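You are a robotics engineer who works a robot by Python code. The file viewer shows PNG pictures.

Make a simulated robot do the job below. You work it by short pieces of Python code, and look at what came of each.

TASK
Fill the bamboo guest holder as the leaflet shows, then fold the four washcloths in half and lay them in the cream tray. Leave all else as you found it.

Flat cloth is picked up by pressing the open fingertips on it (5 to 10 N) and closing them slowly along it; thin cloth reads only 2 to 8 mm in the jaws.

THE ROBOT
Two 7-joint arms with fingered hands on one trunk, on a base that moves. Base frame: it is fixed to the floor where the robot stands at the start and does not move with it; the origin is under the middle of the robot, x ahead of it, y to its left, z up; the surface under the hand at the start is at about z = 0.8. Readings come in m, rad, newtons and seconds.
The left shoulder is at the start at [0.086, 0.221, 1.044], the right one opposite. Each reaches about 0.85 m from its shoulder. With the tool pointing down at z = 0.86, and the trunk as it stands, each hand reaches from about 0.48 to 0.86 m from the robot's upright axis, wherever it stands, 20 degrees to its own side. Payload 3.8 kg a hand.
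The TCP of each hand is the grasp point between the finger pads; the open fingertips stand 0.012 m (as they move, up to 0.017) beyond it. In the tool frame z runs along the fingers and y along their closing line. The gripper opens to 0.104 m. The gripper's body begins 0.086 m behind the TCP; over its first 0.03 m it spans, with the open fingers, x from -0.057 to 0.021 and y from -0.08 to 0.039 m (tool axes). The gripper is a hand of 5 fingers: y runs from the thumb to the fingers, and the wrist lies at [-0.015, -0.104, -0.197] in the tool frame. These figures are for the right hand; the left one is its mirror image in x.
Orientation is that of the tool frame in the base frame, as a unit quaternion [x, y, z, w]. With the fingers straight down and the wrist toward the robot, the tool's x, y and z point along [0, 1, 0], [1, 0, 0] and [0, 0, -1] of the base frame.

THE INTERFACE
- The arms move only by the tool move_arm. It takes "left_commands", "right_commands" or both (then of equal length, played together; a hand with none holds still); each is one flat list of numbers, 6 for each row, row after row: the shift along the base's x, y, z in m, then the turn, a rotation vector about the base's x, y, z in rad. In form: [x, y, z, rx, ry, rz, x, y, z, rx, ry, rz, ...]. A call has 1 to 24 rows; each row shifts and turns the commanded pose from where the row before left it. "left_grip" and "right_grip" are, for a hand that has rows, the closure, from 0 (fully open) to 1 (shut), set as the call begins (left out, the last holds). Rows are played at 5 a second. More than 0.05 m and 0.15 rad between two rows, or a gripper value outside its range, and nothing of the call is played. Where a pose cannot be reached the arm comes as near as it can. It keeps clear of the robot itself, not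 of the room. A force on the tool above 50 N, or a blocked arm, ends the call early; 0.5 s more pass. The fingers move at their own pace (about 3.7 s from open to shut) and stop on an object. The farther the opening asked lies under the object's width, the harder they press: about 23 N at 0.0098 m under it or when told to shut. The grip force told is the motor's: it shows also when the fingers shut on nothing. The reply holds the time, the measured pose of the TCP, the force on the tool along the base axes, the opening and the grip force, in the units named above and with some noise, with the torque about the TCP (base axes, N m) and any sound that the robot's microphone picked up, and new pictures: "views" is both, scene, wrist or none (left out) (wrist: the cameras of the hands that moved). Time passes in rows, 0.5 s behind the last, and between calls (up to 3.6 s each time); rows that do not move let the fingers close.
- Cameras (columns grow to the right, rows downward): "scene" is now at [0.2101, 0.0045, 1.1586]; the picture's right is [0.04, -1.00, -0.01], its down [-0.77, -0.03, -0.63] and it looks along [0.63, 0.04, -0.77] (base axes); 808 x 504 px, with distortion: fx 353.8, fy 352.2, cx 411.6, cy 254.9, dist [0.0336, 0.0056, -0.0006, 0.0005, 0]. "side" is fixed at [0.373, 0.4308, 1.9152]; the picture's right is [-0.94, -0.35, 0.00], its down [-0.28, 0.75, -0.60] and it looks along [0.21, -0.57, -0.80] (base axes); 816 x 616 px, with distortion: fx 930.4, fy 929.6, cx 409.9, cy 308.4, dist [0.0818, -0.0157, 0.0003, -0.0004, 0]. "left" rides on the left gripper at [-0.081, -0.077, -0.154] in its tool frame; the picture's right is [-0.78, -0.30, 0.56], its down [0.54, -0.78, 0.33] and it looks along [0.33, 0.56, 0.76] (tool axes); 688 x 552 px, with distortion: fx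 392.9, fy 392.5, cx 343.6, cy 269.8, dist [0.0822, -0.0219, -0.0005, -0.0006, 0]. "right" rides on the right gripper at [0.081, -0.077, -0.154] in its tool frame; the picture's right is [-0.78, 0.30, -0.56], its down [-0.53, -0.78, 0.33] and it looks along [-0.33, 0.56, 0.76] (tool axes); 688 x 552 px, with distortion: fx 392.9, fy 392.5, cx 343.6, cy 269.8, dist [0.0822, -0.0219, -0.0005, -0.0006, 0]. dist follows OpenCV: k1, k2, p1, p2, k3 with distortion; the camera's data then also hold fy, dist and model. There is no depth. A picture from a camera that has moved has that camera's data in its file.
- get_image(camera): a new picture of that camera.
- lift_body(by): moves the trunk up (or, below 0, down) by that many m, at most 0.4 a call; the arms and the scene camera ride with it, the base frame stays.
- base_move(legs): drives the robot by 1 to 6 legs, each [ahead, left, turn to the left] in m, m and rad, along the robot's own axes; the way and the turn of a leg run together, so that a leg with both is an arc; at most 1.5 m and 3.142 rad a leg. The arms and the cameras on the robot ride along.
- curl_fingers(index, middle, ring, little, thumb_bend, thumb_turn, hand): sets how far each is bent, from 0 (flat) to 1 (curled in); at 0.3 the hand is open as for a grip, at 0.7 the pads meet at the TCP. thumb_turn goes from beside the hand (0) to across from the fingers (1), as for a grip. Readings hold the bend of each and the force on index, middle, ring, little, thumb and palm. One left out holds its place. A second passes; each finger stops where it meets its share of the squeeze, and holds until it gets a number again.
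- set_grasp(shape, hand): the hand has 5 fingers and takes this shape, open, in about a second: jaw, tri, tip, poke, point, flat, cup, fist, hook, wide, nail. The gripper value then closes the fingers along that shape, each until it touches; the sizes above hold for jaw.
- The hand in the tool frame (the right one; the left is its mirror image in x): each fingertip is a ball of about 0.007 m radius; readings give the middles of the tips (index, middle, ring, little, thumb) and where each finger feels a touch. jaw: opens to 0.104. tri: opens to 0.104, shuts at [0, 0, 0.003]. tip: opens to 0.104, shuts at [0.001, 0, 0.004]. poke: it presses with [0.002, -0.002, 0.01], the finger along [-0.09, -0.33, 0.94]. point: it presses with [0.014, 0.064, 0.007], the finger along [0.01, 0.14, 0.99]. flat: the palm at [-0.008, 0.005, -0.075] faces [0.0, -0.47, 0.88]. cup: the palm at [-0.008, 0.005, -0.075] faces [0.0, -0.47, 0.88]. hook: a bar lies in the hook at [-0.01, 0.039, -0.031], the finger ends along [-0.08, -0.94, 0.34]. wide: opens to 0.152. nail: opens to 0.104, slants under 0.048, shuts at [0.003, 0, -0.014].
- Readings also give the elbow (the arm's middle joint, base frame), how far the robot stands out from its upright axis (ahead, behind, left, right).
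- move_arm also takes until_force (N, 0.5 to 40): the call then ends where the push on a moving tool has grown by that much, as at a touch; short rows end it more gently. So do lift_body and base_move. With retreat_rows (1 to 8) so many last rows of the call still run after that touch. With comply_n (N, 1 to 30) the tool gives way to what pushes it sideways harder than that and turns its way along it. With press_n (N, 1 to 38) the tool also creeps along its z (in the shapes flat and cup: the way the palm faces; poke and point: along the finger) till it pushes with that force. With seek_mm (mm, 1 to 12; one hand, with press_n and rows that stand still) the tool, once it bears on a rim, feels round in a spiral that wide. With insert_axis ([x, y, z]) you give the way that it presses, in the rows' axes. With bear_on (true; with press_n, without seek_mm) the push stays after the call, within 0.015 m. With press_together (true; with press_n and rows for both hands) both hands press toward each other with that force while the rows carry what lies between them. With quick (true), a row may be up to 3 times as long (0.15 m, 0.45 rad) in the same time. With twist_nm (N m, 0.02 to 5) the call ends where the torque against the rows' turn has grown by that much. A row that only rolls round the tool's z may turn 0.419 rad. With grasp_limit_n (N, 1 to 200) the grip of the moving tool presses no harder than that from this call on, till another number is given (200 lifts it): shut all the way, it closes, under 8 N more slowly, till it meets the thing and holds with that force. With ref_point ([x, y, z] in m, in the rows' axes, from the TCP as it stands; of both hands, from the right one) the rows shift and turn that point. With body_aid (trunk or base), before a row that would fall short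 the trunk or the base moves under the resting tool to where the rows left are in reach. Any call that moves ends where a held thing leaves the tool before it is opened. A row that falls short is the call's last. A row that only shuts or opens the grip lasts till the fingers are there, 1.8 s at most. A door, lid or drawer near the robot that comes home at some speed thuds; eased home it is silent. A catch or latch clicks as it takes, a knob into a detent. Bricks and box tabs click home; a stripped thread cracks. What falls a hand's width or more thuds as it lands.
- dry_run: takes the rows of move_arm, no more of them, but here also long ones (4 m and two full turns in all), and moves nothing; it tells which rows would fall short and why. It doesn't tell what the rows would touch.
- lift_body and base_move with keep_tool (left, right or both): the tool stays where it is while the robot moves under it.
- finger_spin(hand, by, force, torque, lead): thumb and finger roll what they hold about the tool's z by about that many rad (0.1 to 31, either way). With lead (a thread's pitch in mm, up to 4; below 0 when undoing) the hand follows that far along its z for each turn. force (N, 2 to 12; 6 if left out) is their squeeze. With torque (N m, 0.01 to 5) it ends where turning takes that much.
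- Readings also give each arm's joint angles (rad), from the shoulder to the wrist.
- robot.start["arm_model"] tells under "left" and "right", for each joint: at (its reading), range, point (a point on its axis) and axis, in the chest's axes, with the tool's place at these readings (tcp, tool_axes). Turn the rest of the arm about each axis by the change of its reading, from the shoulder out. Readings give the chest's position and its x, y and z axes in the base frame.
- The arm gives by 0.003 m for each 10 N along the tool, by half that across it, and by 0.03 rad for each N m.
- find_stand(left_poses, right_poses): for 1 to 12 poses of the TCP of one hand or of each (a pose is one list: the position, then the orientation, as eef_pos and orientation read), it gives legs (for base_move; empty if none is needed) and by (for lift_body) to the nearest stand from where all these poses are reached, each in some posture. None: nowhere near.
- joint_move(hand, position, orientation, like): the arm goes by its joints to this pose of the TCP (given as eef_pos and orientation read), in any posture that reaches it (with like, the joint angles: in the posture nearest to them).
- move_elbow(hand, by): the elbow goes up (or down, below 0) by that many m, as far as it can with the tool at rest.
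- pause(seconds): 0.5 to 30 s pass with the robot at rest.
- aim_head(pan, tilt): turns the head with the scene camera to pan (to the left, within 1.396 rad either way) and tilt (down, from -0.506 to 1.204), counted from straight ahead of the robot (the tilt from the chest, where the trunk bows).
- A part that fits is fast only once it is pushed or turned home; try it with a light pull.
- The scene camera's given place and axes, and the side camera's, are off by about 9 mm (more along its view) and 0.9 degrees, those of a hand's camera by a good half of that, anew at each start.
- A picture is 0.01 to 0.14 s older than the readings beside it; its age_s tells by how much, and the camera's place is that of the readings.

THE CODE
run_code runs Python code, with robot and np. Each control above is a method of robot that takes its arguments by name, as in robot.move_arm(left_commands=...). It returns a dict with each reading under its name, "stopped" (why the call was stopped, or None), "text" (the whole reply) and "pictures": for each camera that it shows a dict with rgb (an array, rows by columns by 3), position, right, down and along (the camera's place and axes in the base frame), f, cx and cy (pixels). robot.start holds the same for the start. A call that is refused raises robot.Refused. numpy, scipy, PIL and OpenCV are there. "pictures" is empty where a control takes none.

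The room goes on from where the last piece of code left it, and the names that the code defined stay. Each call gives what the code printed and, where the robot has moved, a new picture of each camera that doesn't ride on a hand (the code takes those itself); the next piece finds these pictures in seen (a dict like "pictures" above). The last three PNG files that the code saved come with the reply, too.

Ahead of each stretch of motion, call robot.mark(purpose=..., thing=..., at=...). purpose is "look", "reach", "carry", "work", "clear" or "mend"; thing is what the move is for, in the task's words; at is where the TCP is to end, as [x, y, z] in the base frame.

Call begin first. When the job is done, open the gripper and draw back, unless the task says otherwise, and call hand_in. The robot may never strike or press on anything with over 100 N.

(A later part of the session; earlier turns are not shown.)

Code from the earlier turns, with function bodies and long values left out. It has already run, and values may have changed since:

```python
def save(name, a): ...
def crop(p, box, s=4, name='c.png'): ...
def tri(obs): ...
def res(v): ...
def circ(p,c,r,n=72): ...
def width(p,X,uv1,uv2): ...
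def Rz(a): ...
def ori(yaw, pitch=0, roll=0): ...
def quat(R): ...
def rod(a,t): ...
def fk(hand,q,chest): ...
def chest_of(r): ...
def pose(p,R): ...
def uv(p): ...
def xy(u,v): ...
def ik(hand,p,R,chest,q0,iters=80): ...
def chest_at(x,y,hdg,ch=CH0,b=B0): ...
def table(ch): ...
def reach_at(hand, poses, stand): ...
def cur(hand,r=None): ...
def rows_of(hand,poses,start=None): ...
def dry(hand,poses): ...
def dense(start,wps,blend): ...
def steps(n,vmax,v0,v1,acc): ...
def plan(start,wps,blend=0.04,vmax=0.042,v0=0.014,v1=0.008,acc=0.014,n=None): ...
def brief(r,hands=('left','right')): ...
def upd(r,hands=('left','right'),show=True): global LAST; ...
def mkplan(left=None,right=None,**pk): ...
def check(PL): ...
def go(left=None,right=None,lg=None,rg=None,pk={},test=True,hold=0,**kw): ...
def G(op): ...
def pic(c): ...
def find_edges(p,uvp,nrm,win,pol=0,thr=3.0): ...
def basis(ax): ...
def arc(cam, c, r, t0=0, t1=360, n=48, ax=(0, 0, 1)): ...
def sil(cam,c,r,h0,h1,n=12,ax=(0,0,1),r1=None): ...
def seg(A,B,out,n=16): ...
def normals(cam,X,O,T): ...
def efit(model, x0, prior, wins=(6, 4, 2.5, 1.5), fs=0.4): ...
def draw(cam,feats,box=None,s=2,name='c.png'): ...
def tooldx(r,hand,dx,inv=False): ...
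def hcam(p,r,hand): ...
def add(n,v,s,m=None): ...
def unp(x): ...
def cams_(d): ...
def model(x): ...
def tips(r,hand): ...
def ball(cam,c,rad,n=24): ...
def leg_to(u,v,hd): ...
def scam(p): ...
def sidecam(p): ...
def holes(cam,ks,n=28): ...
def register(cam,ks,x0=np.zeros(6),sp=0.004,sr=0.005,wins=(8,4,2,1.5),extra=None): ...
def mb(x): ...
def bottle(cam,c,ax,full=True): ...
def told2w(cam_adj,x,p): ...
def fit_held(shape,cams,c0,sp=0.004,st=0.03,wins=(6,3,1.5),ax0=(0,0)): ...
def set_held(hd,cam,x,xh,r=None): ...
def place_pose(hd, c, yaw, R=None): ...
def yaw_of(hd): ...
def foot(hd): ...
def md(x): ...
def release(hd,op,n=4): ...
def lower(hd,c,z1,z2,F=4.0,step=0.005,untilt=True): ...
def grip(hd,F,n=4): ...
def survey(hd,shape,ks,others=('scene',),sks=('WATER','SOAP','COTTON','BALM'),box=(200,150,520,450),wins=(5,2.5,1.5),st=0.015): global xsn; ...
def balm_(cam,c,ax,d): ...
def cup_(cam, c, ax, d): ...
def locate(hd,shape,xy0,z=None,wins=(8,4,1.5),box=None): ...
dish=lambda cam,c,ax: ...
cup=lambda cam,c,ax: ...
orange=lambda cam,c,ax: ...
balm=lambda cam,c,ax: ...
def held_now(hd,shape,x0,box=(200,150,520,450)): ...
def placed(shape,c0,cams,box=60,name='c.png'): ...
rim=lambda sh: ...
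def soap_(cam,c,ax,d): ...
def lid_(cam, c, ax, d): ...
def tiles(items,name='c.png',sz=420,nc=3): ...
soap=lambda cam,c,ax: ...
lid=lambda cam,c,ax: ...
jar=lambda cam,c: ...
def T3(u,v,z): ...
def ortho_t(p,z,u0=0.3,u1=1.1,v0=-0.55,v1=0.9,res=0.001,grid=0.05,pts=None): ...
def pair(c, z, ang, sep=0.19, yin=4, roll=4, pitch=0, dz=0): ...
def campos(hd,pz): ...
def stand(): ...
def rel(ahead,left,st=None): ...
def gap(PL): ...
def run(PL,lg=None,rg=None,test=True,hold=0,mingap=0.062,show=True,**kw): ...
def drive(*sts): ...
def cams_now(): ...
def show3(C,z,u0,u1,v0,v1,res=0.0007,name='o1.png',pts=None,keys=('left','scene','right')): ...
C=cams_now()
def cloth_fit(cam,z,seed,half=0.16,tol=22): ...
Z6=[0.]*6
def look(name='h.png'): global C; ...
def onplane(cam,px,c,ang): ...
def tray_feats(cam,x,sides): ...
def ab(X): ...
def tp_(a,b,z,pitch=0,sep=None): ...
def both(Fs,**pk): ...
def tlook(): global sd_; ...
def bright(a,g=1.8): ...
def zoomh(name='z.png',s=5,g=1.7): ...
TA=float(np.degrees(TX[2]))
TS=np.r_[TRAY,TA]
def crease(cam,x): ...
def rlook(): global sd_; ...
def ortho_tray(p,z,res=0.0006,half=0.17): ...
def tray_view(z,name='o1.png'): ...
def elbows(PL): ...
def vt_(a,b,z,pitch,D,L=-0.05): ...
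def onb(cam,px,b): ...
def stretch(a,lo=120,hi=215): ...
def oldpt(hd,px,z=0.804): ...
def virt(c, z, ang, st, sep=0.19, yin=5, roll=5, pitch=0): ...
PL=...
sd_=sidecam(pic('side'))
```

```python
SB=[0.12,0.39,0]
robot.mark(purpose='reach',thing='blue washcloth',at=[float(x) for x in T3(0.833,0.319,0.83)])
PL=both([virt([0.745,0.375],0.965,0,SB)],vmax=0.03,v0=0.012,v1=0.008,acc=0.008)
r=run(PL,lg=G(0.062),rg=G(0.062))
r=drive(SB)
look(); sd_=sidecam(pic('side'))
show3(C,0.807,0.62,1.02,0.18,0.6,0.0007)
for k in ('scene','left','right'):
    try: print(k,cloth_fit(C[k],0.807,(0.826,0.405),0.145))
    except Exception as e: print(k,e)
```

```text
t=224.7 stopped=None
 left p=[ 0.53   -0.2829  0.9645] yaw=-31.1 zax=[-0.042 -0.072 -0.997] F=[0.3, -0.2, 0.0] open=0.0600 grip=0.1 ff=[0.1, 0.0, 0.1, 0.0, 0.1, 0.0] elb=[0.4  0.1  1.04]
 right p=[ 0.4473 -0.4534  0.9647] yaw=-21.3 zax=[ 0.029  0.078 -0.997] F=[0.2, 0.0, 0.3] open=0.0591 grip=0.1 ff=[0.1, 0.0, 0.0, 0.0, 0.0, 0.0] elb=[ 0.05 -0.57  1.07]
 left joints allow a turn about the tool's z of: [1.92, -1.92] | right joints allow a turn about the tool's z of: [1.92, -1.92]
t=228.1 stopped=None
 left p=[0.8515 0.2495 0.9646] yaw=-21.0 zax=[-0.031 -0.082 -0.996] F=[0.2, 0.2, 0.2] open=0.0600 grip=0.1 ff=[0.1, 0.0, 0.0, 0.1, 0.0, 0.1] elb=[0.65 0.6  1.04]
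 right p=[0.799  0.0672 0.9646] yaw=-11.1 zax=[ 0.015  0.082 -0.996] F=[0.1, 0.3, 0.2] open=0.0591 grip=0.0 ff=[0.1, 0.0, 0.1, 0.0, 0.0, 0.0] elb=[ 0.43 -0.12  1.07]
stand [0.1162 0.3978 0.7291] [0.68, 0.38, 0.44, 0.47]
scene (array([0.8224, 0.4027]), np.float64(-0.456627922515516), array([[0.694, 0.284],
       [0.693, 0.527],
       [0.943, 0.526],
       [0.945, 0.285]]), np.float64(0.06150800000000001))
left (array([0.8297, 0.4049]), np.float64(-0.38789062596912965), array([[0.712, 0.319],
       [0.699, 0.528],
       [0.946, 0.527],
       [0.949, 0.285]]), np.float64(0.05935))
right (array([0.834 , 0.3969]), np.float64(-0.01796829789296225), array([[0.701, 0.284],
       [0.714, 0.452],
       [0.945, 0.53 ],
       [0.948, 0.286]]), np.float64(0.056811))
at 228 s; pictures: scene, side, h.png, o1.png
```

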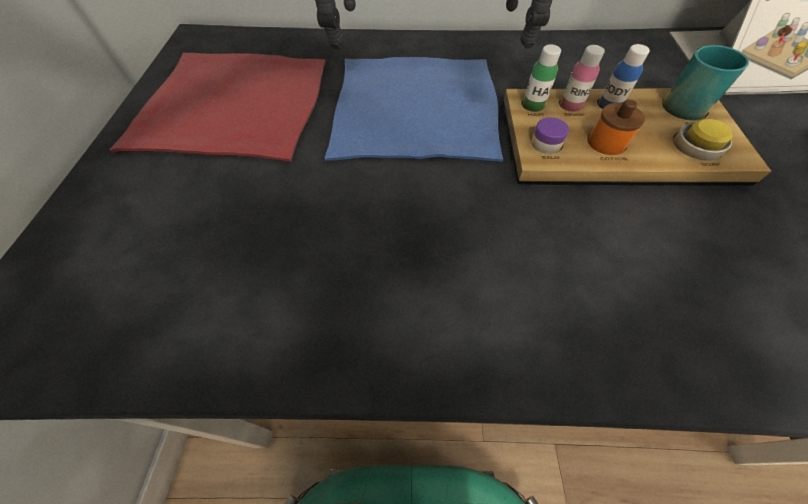

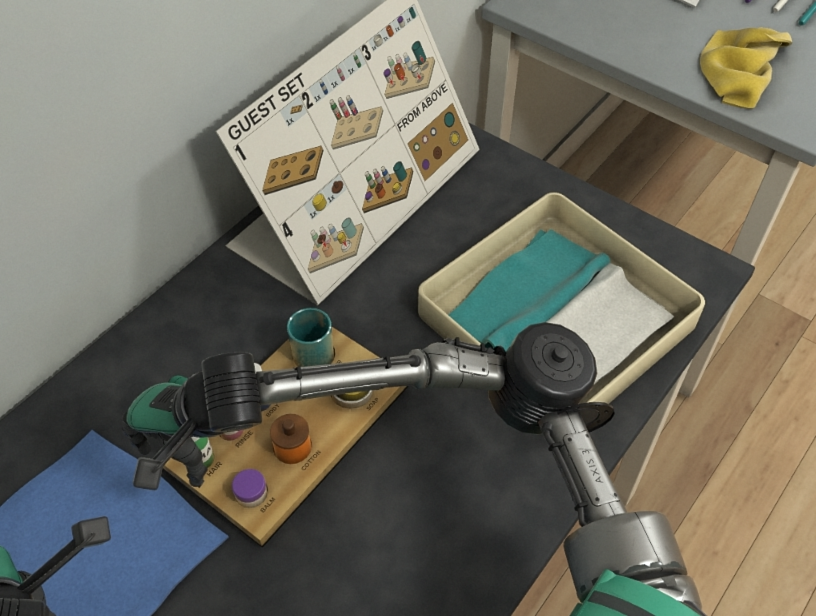

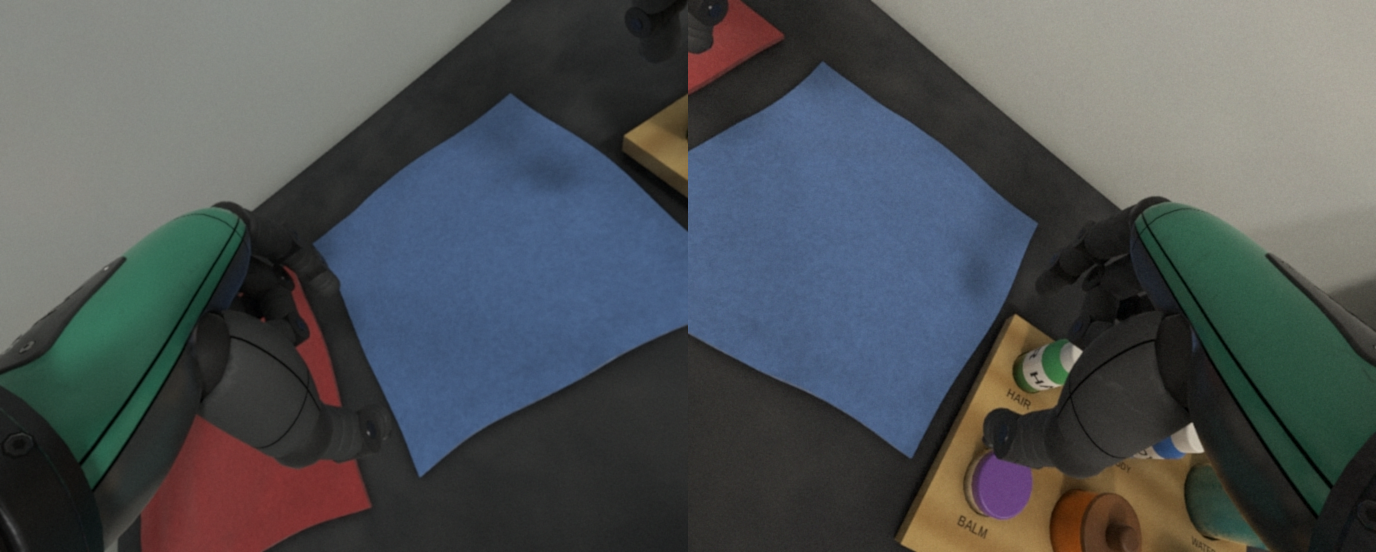

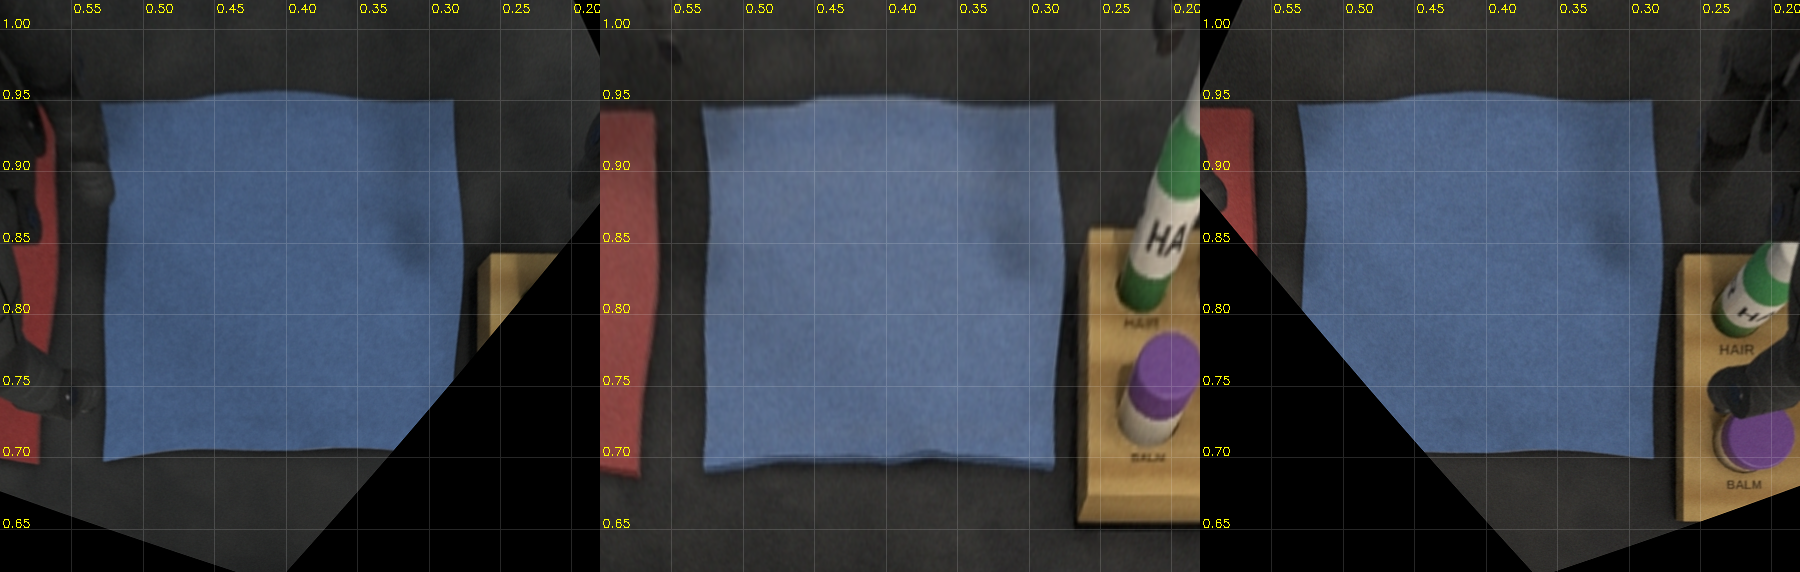

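```python
BLUE=[0.832,0.411]; SEP=0.188
robot.mark(purpose='reach',thing='blue washcloth',at=[float(x) for x in T3(0.832,0.317,0.82)])
PL=both([pair(BLUE,0.93,0,SEP,5,5,0),pair(BLUE,0.865,0,SEP,5,5,0)],blend=0.03,vmax=0.03,v0=0.012,v1=0.006,acc=0.008)
r=run(PL)
look(); sd_=sidecam(pic('side')); crop(sd_,(60,340,330,600),4,'c.png'); crop(C['scene'],(420,10,640,190),5,'c2.png')
print(uv(cur('left')[0]),uv(cur('right')[0]))
```

```text
t=230.4 stopped=None
 left p=[0.9406 0.2457 0.8656] yaw=-21.7 zax=[-0.033 -0.08  -0.996] F=[0.3, -0.1, 0.5] open=0.0600 grip=0.0 ff=[0.0, 0.0, 0.0, 0.1, 0.0, 0.0] elb=[0.66 0.57 1.01]
 right p=[0.8876 0.0658 0.8658] yaw=-11.6 zax=[ 0.02   0.083 -0.996] F=[0.0, 0.1, 0.2] open=0.0592 grip=0.1 ff=[0.0, 0.0, 0.1, 0.0, 0.1, 0.1] elb=[ 0.48 -0.07  1.03]
 left joints allow a turn about the tool's z of: [1.222, -1.396] | right joints allow a turn about the tool's z of: [1.222, -1.222]
[0.8312 0.5042] [0.8318 0.3166]
at 230 s; pictures: scene, side, h.png, c.png, c2.png
```

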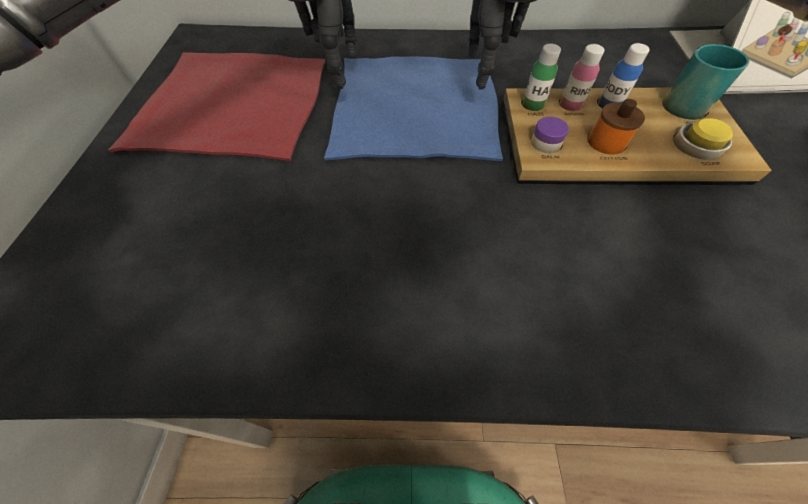

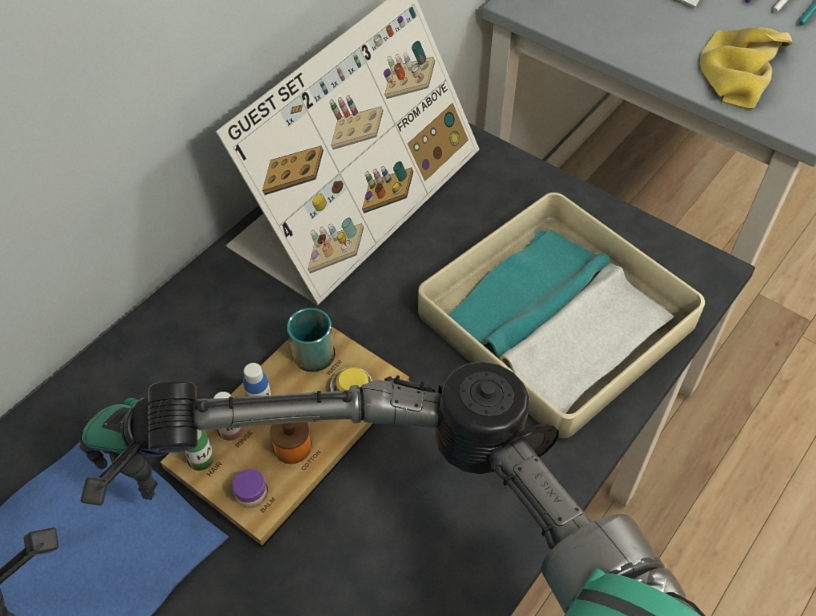

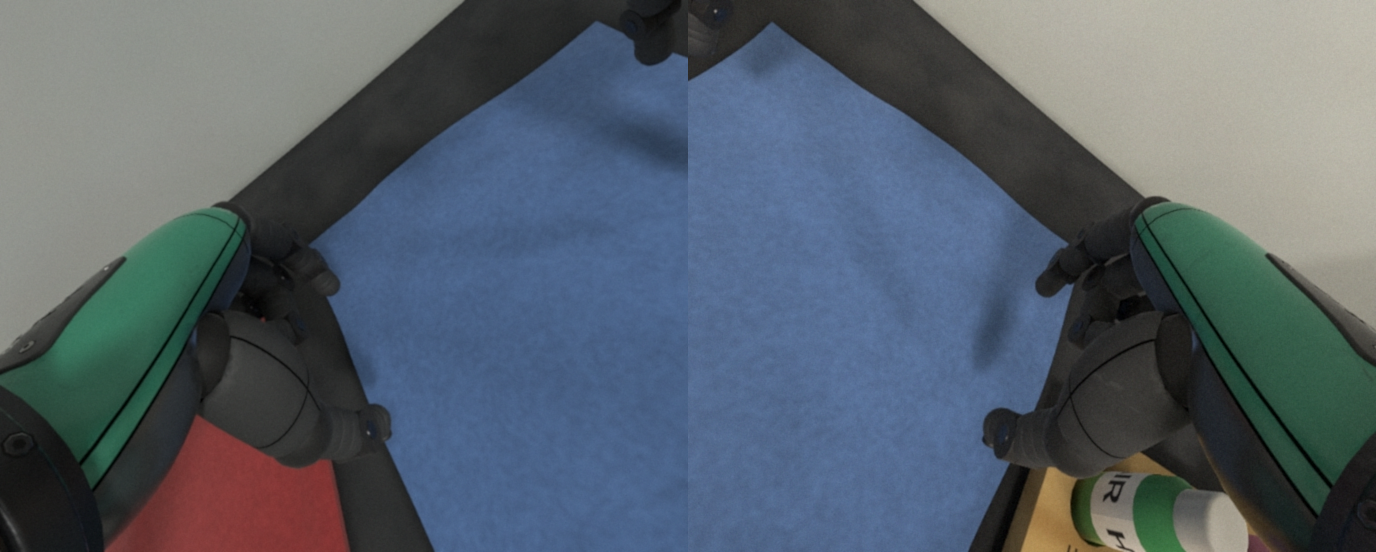

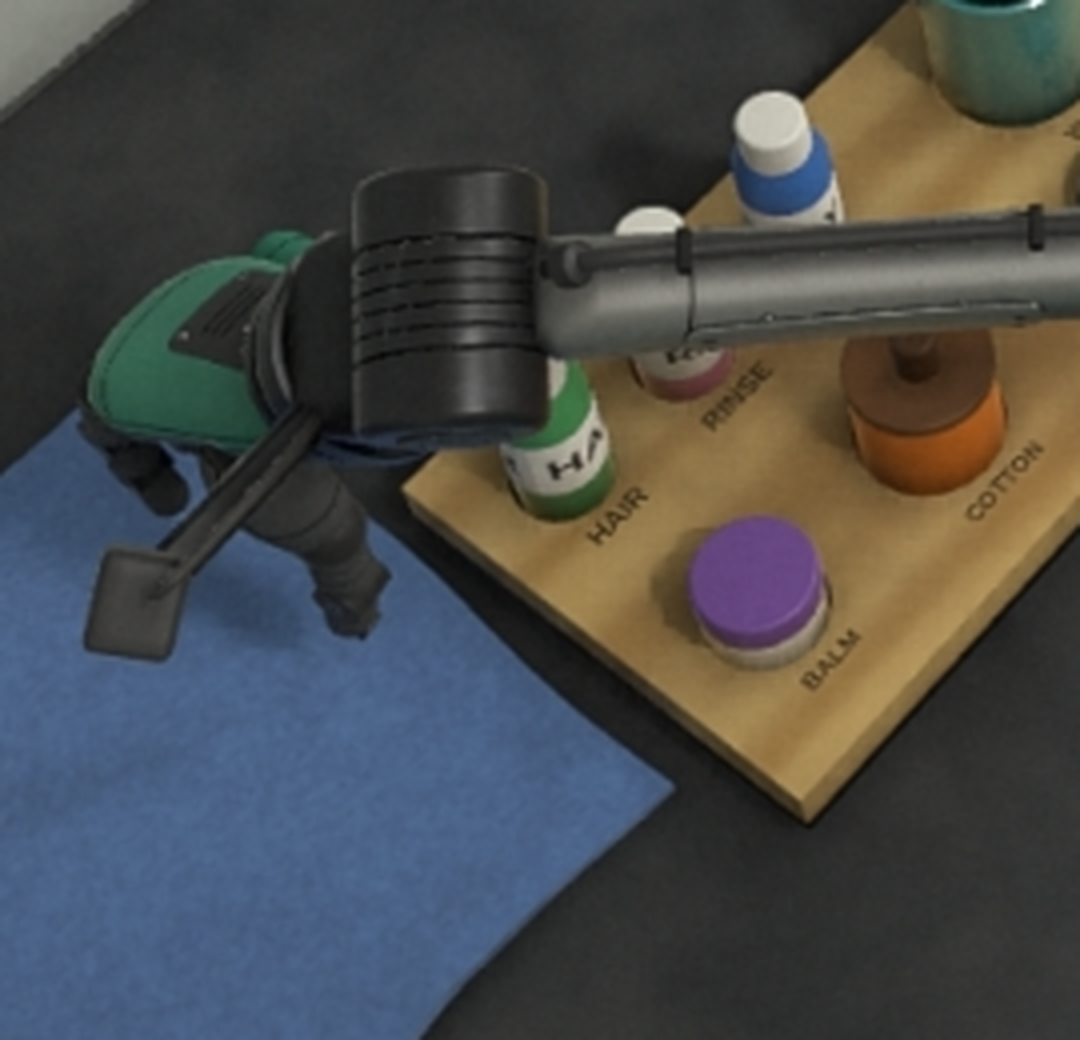

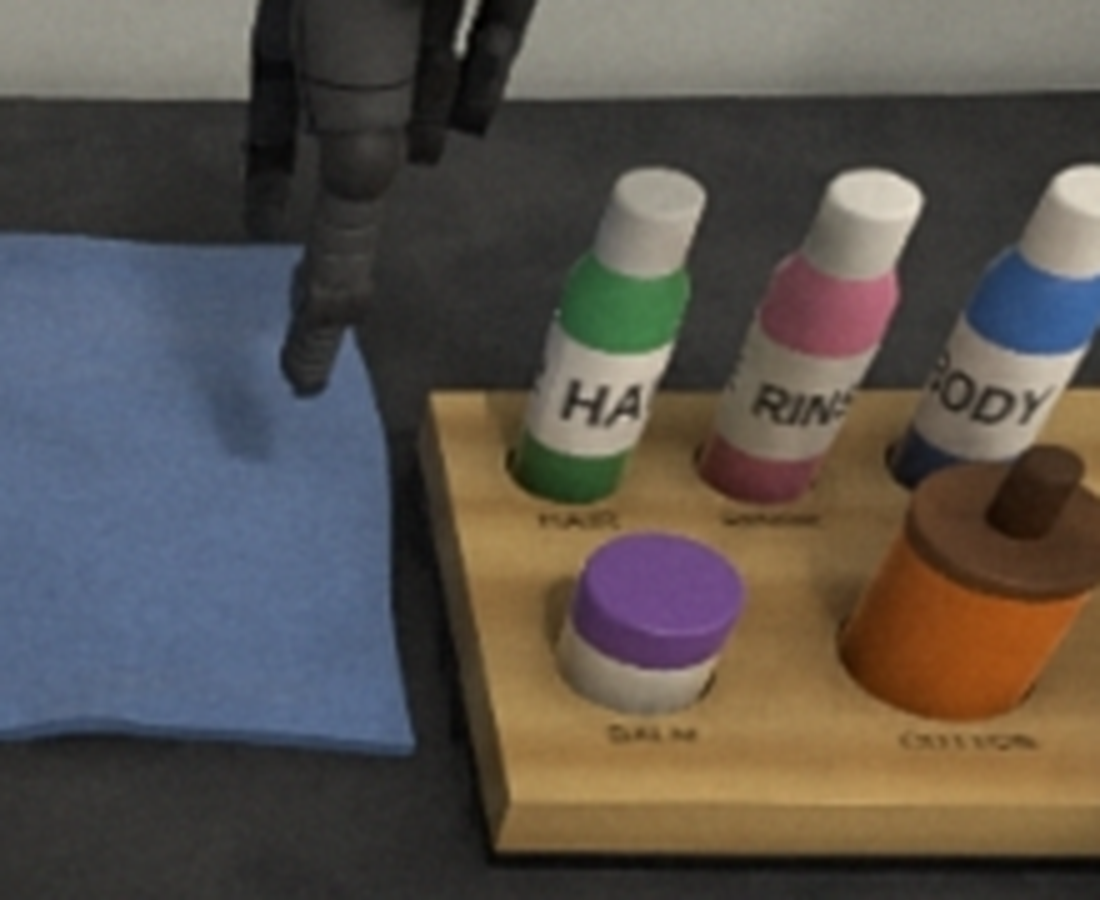

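```python
PL=both([pair([0.8325,0.411],0.827,0,SEP,5,5,0)],vmax=0.012,v0=0.008,v1=0.005,acc=0.004)
r=run(PL,until_force=4)
r=upd(robot.move_arm(left_commands=Z6*6,right_commands=Z6*6,press_n=7.0))
ok=r['stopped'] is None and min(r['left_contact_force'][2],r['right_contact_force'][2])>4.5 and max(cur('left')[0][2],cur('right')[0][2])<0.824
print(ok)
if ok:
    robot.mark(purpose='work',thing='blue washcloth',at=[float(x) for x in T3(0.832,0.317,0.818)])
    r=upd(robot.move_arm(left_commands=Z6*14,right_commands=Z6*14,left_grip=1,right_grip=1,press_n=7.0))
    print(r['left_fingertips'],r['right_fingertips'])
look(); print(uv(cur('left')[0]),uv(cur('right')[0]))
```

```text
t=232.5 stopped=None
 left p=[0.9425 0.2458 0.8267] yaw=-21.7 zax=[-0.034 -0.081 -0.996] F=[0.3, 0.1, 0.3] open=0.0600 grip=0.1 ff=[0.0, 0.0, 0.0, 0.0, 0.1, 0.1] elb=[0.66 0.57 0.99]
 right p=[0.8883 0.0658 0.8261] yaw=-11.6 zax=[ 0.02   0.083 -0.996] F=[0.0, 0.3, 0.4] open=0.0592 grip=0.1 ff=[0.1, 0.1, 0.0, 0.1, 0.1, 0.0] elb=[ 0.48 -0.07  1.02]
 left joints allow a turn about the tool's z of: [1.222, -1.222] | right joints allow a turn about the tool's z of: [1.222, -1.222]
t=234.2 stopped=None
 left p=[0.942  0.2456 0.8176] yaw=-21.7 zax=[-0.029 -0.082 -0.996] F=[0.9, 0.8, 6.8] open=0.0654 grip=8.6 ff=[0.0, 0.0, 0.1, 0.0, 0.0, 0.1] elb=[0.66 0.57 0.99]
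 right p=[0.889  0.0662 0.817 ] yaw=-11.7 zax=[ 0.02   0.083 -0.996] F=[-0.1, -1.6, 6.6] open=0.0611 grip=0.1 ff=[0.0, 0.0, 0.0, 0.0, 0.1, 0.0] elb=[ 0.48 -0.07  1.02]
 left joints allow a turn about the tool's z of: [1.222, -1.222] | right joints allow a turn about the tool's z of: [1.222, -1.222]
True
t=238.0 stopped=None
 left p=[0.9412 0.2447 0.8177] yaw=-21.8 zax=[-0.028 -0.084 -0.996] F=[-1.3, -0.4, 7.3] open=0.0106 grip=23.1 ff=[0.0, 0.0, 0.1, 0.0, 0.0, 0.0] elb=[0.66 0.57 0.99]
 right p=[0.8881 0.068  0.8157] yaw=-11.5 zax=[ 0.021  0.084 -0.996] F=[0.6, 1.2, 7.0] open=0.0130 grip=23.5 ff=[0.0, 0.0, 0.0, 0.0, 0.0, 0.1] elb=[ 0.48 -0.07  1.01]
 left joints allow a turn about the tool's z of: [1.222, -1.222] | right joints allow a turn about the tool's z of: [1.222, -1.222]
[[-0.0021, 0.0095, 0.0031], [0.0085, -0.0014, -0.0594], [0.0251, -0.0036, -0.0666], [0.0376, -0.0061, -0.07], [-0.0017, -0.0085, 0.0011]] [[0.002, 0.0093, 0.0023], [-0.0074, -0.003, -0.0588], [-0.0251, -0.0055, -0.0657], [-0.0372, -0.0071, -0.07], [0.0003, -0.009, 0.0006]]
[0.8321 0.5034] [0.8317 0.3189]
at 238 s; pictures: scene, side, h.png
```

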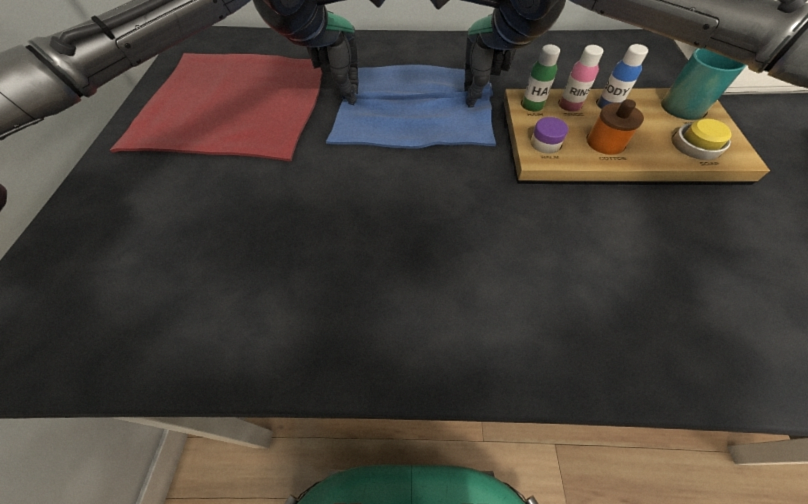

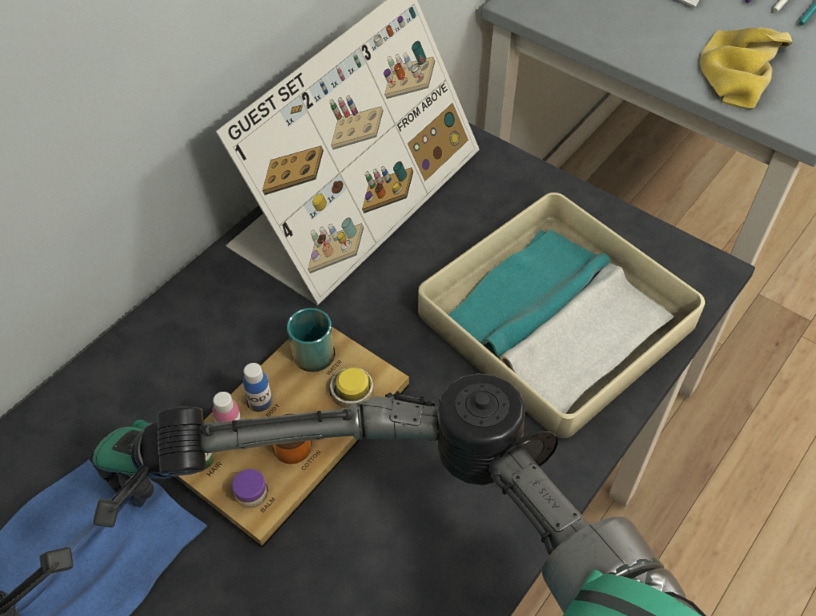

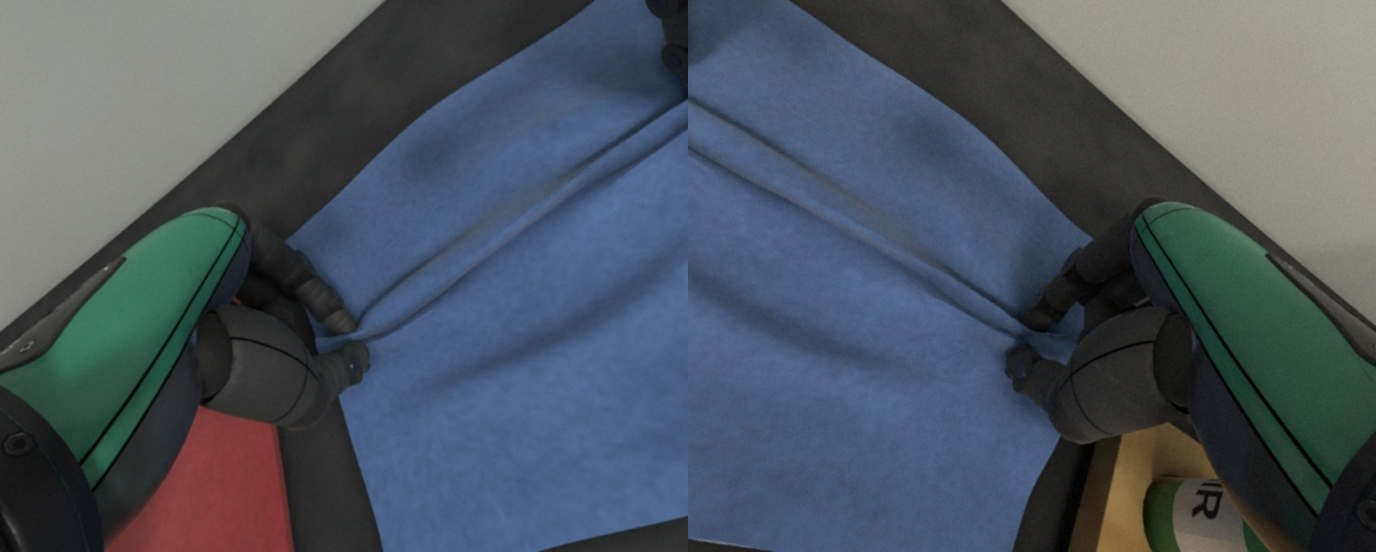

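```python
SEP=0.186
robot.mark(purpose='work',thing='blue washcloth',at=[float(x) for x in T3(0.832,0.319,0.875)])
PL=both([pair([0.832,0.412],0.875,0.0,SEP,5,5,0)],vmax=0.014,v0=0.006,v1=0.008,acc=0.004)
r=run(PL)
look(); print(uv(cur('left')[0]),uv(cur('right')[0]))
show3(C,0.806,0.68,0.98,0.22,0.58,0.0006)
```

```text
t=239.7 stopped=None
 left p=[0.9424 0.2464 0.8706] yaw=-21.7 zax=[-0.034 -0.081 -0.996] F=[0.0, -0.6, 0.0] open=0.0096 grip=23.1 ff=[0.1, 0.0, 0.1, 0.0, 0.0, 0.0] elb=[0.66 0.57 1.01]
 right p=[0.8888 0.0671 0.87  ] yaw=-11.6 zax=[ 0.013  0.083 -0.997] F=[0.4, 0.6, -0.2] open=0.0124 grip=23.0 ff=[0.0, 0.0, 0.0, 0.0, 0.0, 0.0] elb=[ 0.48 -0.07  1.04]
 left joints allow a turn about the tool's z of: [1.222, -1.396] | right joints allow a turn about the tool's z of: [1.222, -1.222]
[0.8327 0.5054] [0.8326 0.3182]
at 240 s; pictures: scene, side, h.png, o1.png
```

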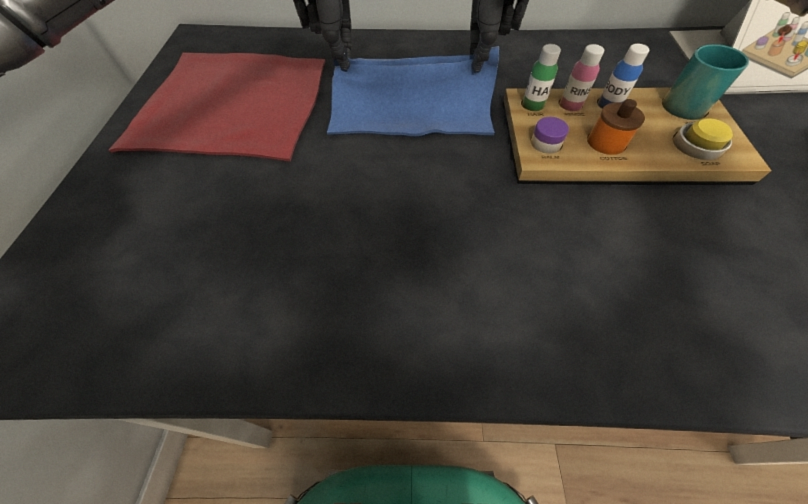

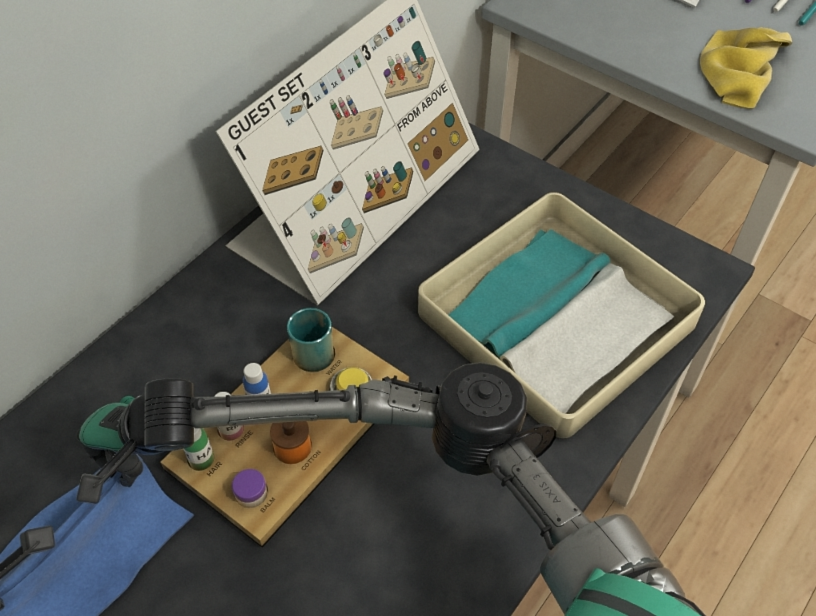

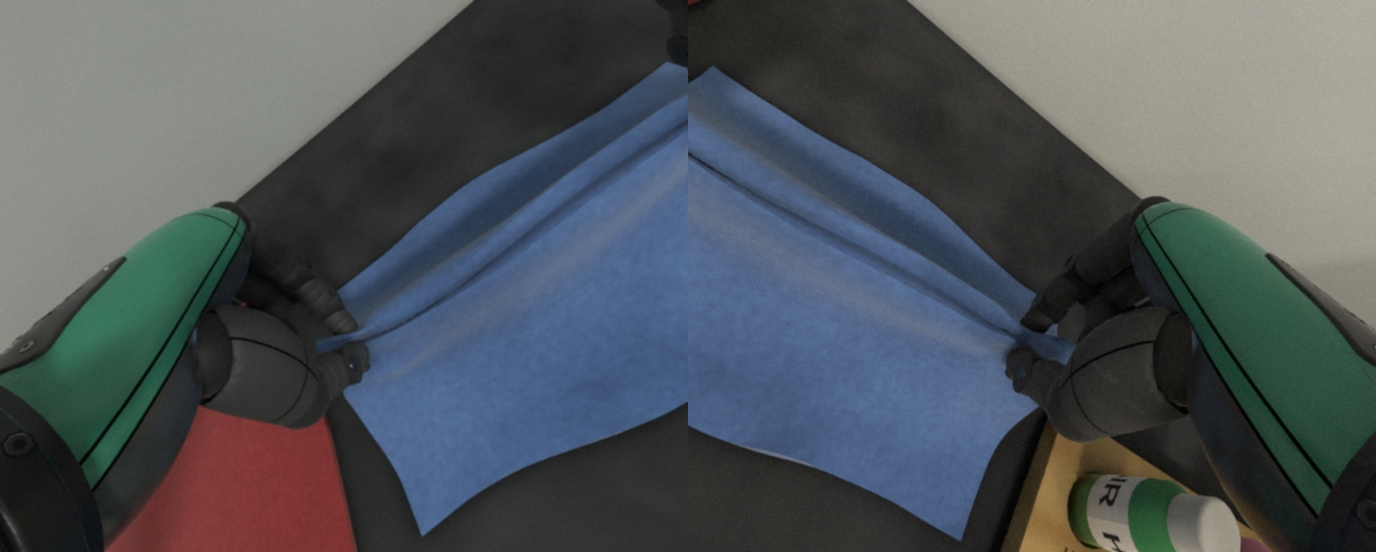

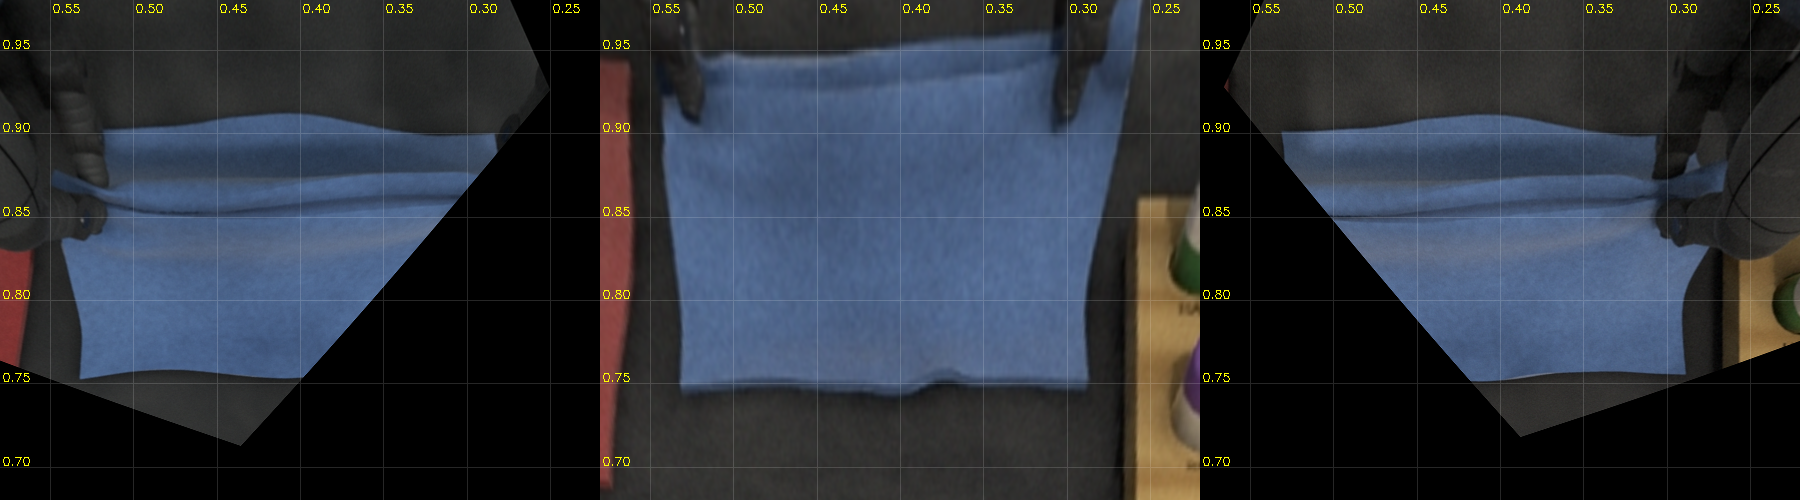

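```python
b0=0.003
for D in (0.52,0.54):
    Fs=[pair([0.832,0.412],0.98,0.0,SEP,5,5,0),vt_(0.175,b0,1.055,0,D),vt_(0.178,b0,0.99,3,D),vt_(0.175,b0,0.94,8,D),vt_(0.10,b0,0.90,20,D),vt_(0.035,b0,0.868,28,D),vt_(0.022,b0,0.855,28,D),vt_(0.0,b0,0.90,15,D)]
    PL=both(Fs,blend=0.015,vmax=0.03); E=elbows(PL)
    print(D,round(gap(PL),3),check(PL)[:600],E['left'][:,2].min(),E['right'][:,2].min(),E['left'][:,3].max(),E['right'][:,3].max())
```

```text
0.52 0.065 every row is in reach 0.9706443521713682 1.009143817330898 0.0001707013922454527 2.1909573947148065e-05
0.54 0.065 every row is in reach 0.9712006652224925 1.0078523042020482 0.00016878831026508027 2.4003465179054216e-05
at 240 s; pictures: scene, side
```

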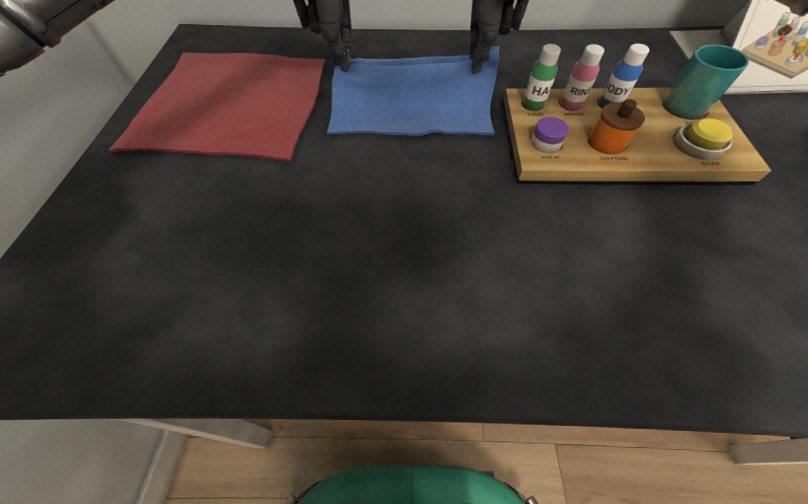

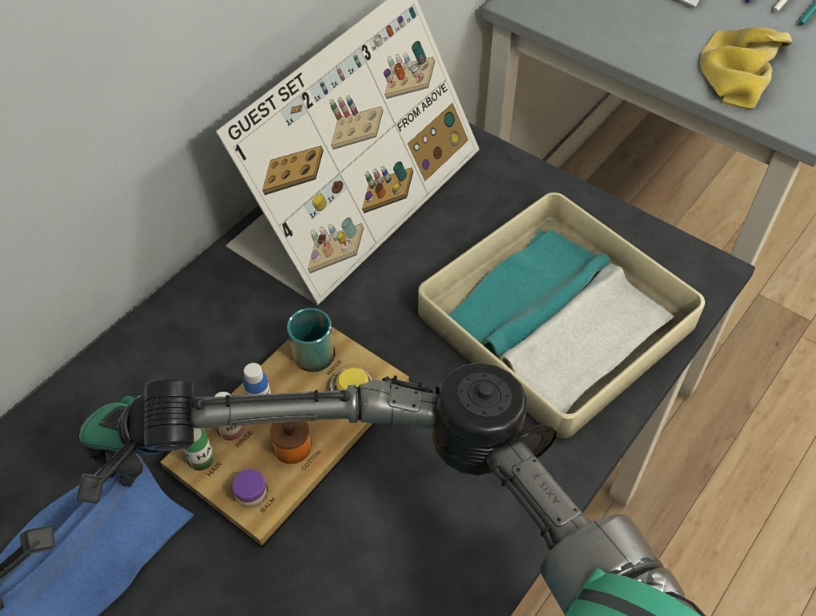

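```python
D=0.54
Fs=[pair([0.832,0.412],0.98,0.0,SEP,5,5,0)]+[vt_(*x,D,0.0) for x in [(0.175,b0,1.055,0),(0.178,b0,0.99,3),(0.175,b0,0.94,8),(0.10,b0,0.90,20),(0.035,b0,0.868,28),(0.022,b0,0.855,28),(0.0,b0,0.90,15)]]
t=check(both(Fs,blend=0.015,vmax=0.03)); print(t[:500])
assert t=='every row is in reach'
F=vt_(0.175,b0,1.055,0,D,0.0)
robot.mark(purpose='work',thing='blue washcloth',at=[float(x) for x in F['right'][0]])
r=run(both([F],vmax=0.026,v0=0.01,v1=0.008,acc=0.006))
look(); sd_=sidecam(pic('side'))
st=stand(); cc=(uv(cur('left')[0])+uv(cur('right')[0]))/2; print(cc)
crop(C['scene'],(280,0,560,140),4,'c2.png')
```

```text
every row is in reach
t=242.5 stopped=None
 left p=[0.9389 0.2437 1.0541] yaw=-20.7 zax=[-0.034 -0.081 -0.996] F=[0.4, -0.3, -0.2] open=0.0096 grip=22.7 ff=[0.1, 0.1, 0.0, 0.1, 0.0, 0.0] elb=[0.66 0.53 1.1 ]
 right p=[0.888  0.0642 1.0549] yaw=-10.8 zax=[ 0.015  0.088 -0.996] F=[0.1, 0.6, -0.2] open=0.0123 grip=22.7 ff=[0.1, 0.0, 0.0, 0.0, 0.0, 0.0] elb=[ 0.49 -0.04  1.12]
 left joints allow a turn about the tool's z of: [0.873, -0.873] | right joints allow a turn about the tool's z of: [0.873, -0.873]
[0.8314 0.4085]
at 244 s; pictures: scene, side, h.png, c2.png
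```

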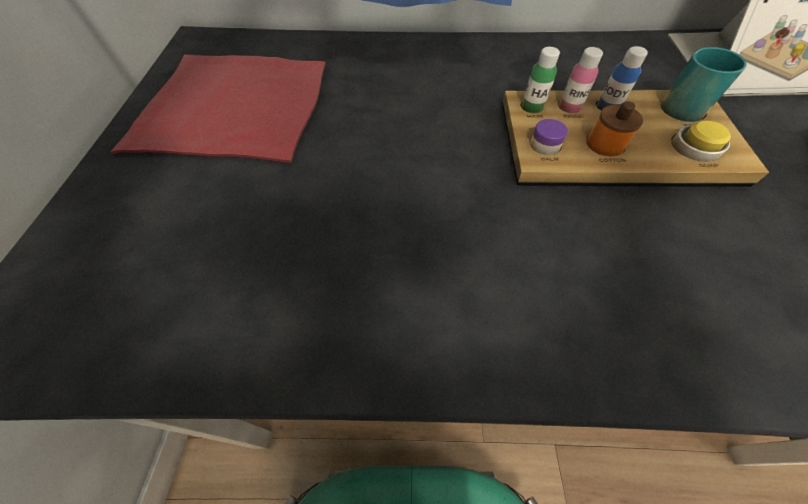

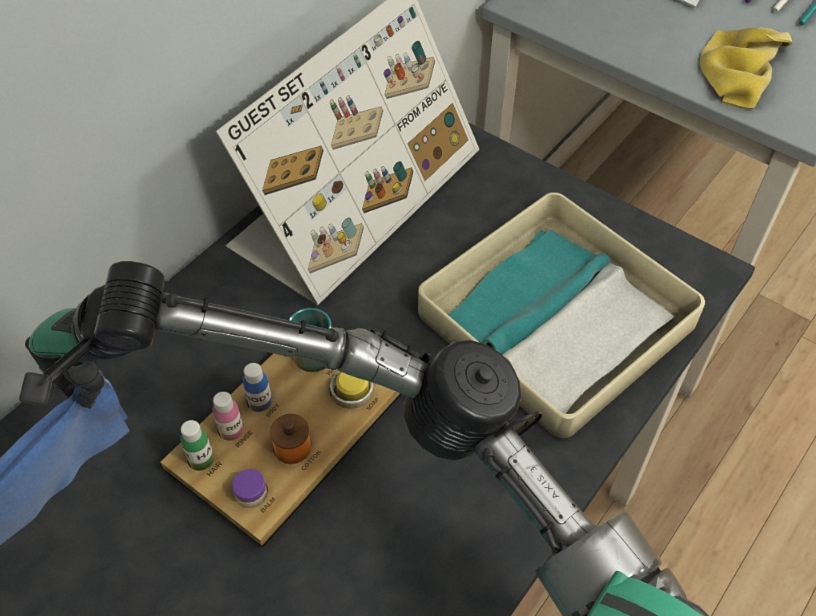

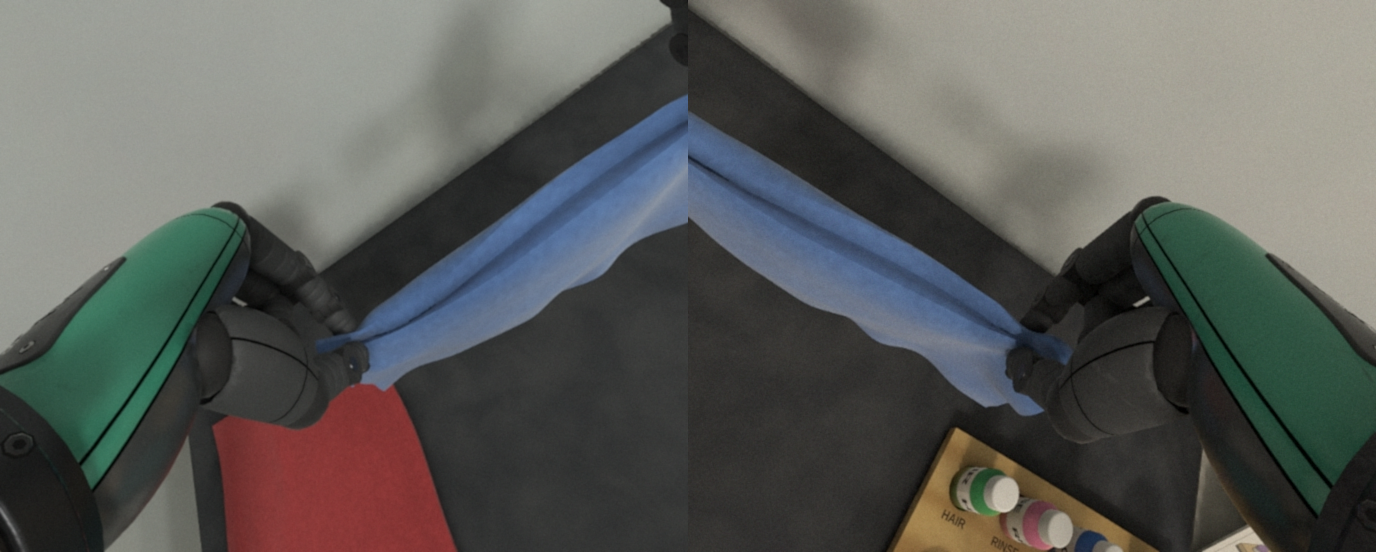

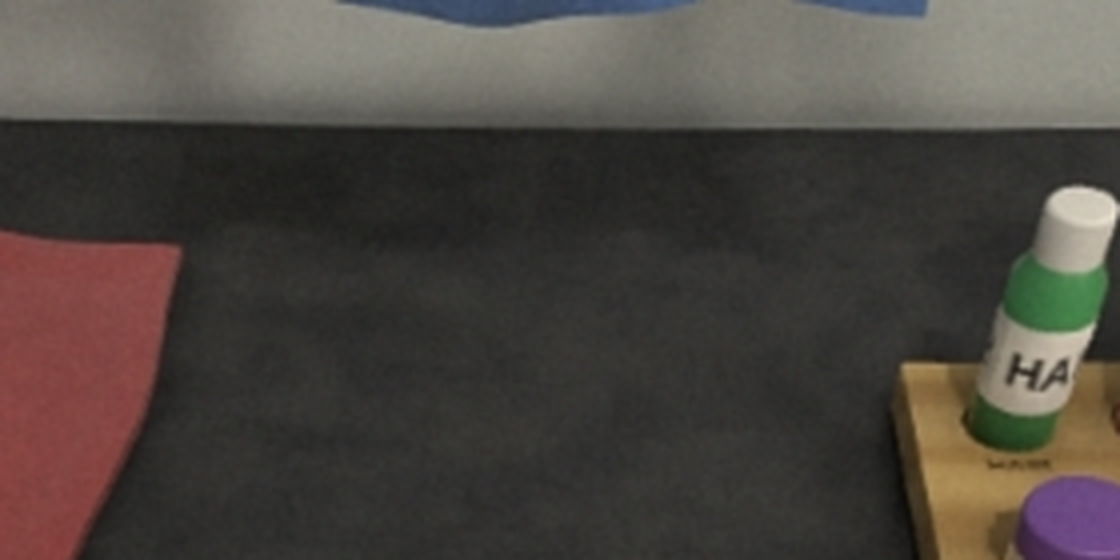

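```python
print(onplane(C['scene'],np.array([403.,7.]),cc,st[2]),onplane(C['scene'],np.array([511.,4.]),cc,st[2]))
SF=np.r_[rel(-0.54,0.0,TS),TA]; print(SF)
robot.mark(purpose='carry',thing='blue washcloth',at=[float(x) for x in tp_(0.175,b0,1.055)['right'][0]])
r=drive(SF)
tlook(); tray_view(0.857)
```

```text
[0.8313 0.4201 0.9355] [0.8327 0.2838 0.9383]
[  0.0223  -0.1625 -10.364 ]
t=248.0 stopped=None
 left p=[ 0.6558 -0.4     1.054 ] yaw=-31.9 zax=[-0.049 -0.073 -0.996] F=[0.0, -0.6, -0.2] open=0.0096 grip=22.9 ff=[0.0, 0.1, 0.0, 0.1, 0.0, 0.0] elb=[ 0.44 -0.06  1.1 ]
 right p=[ 0.5708 -0.566   1.0548] yaw=-22.1 zax=[ 0.033  0.083 -0.996] F=[0.0, 0.3, 0.0] open=0.0123 grip=23.1 ff=[0.0, 0.1, 0.0, 0.0, 0.1, 0.0] elb=[ 0.16 -0.59  1.12]
stand [  0.0219  -0.1549 -10.6728] [0.76, 0.37, 0.37, 0.37]
hands [0.1747 0.0966 1.054 ] [ 0.1742 -0.0898  1.0548]
at 249 s; pictures: scene, side, c.png, c2.png, o1.png
```

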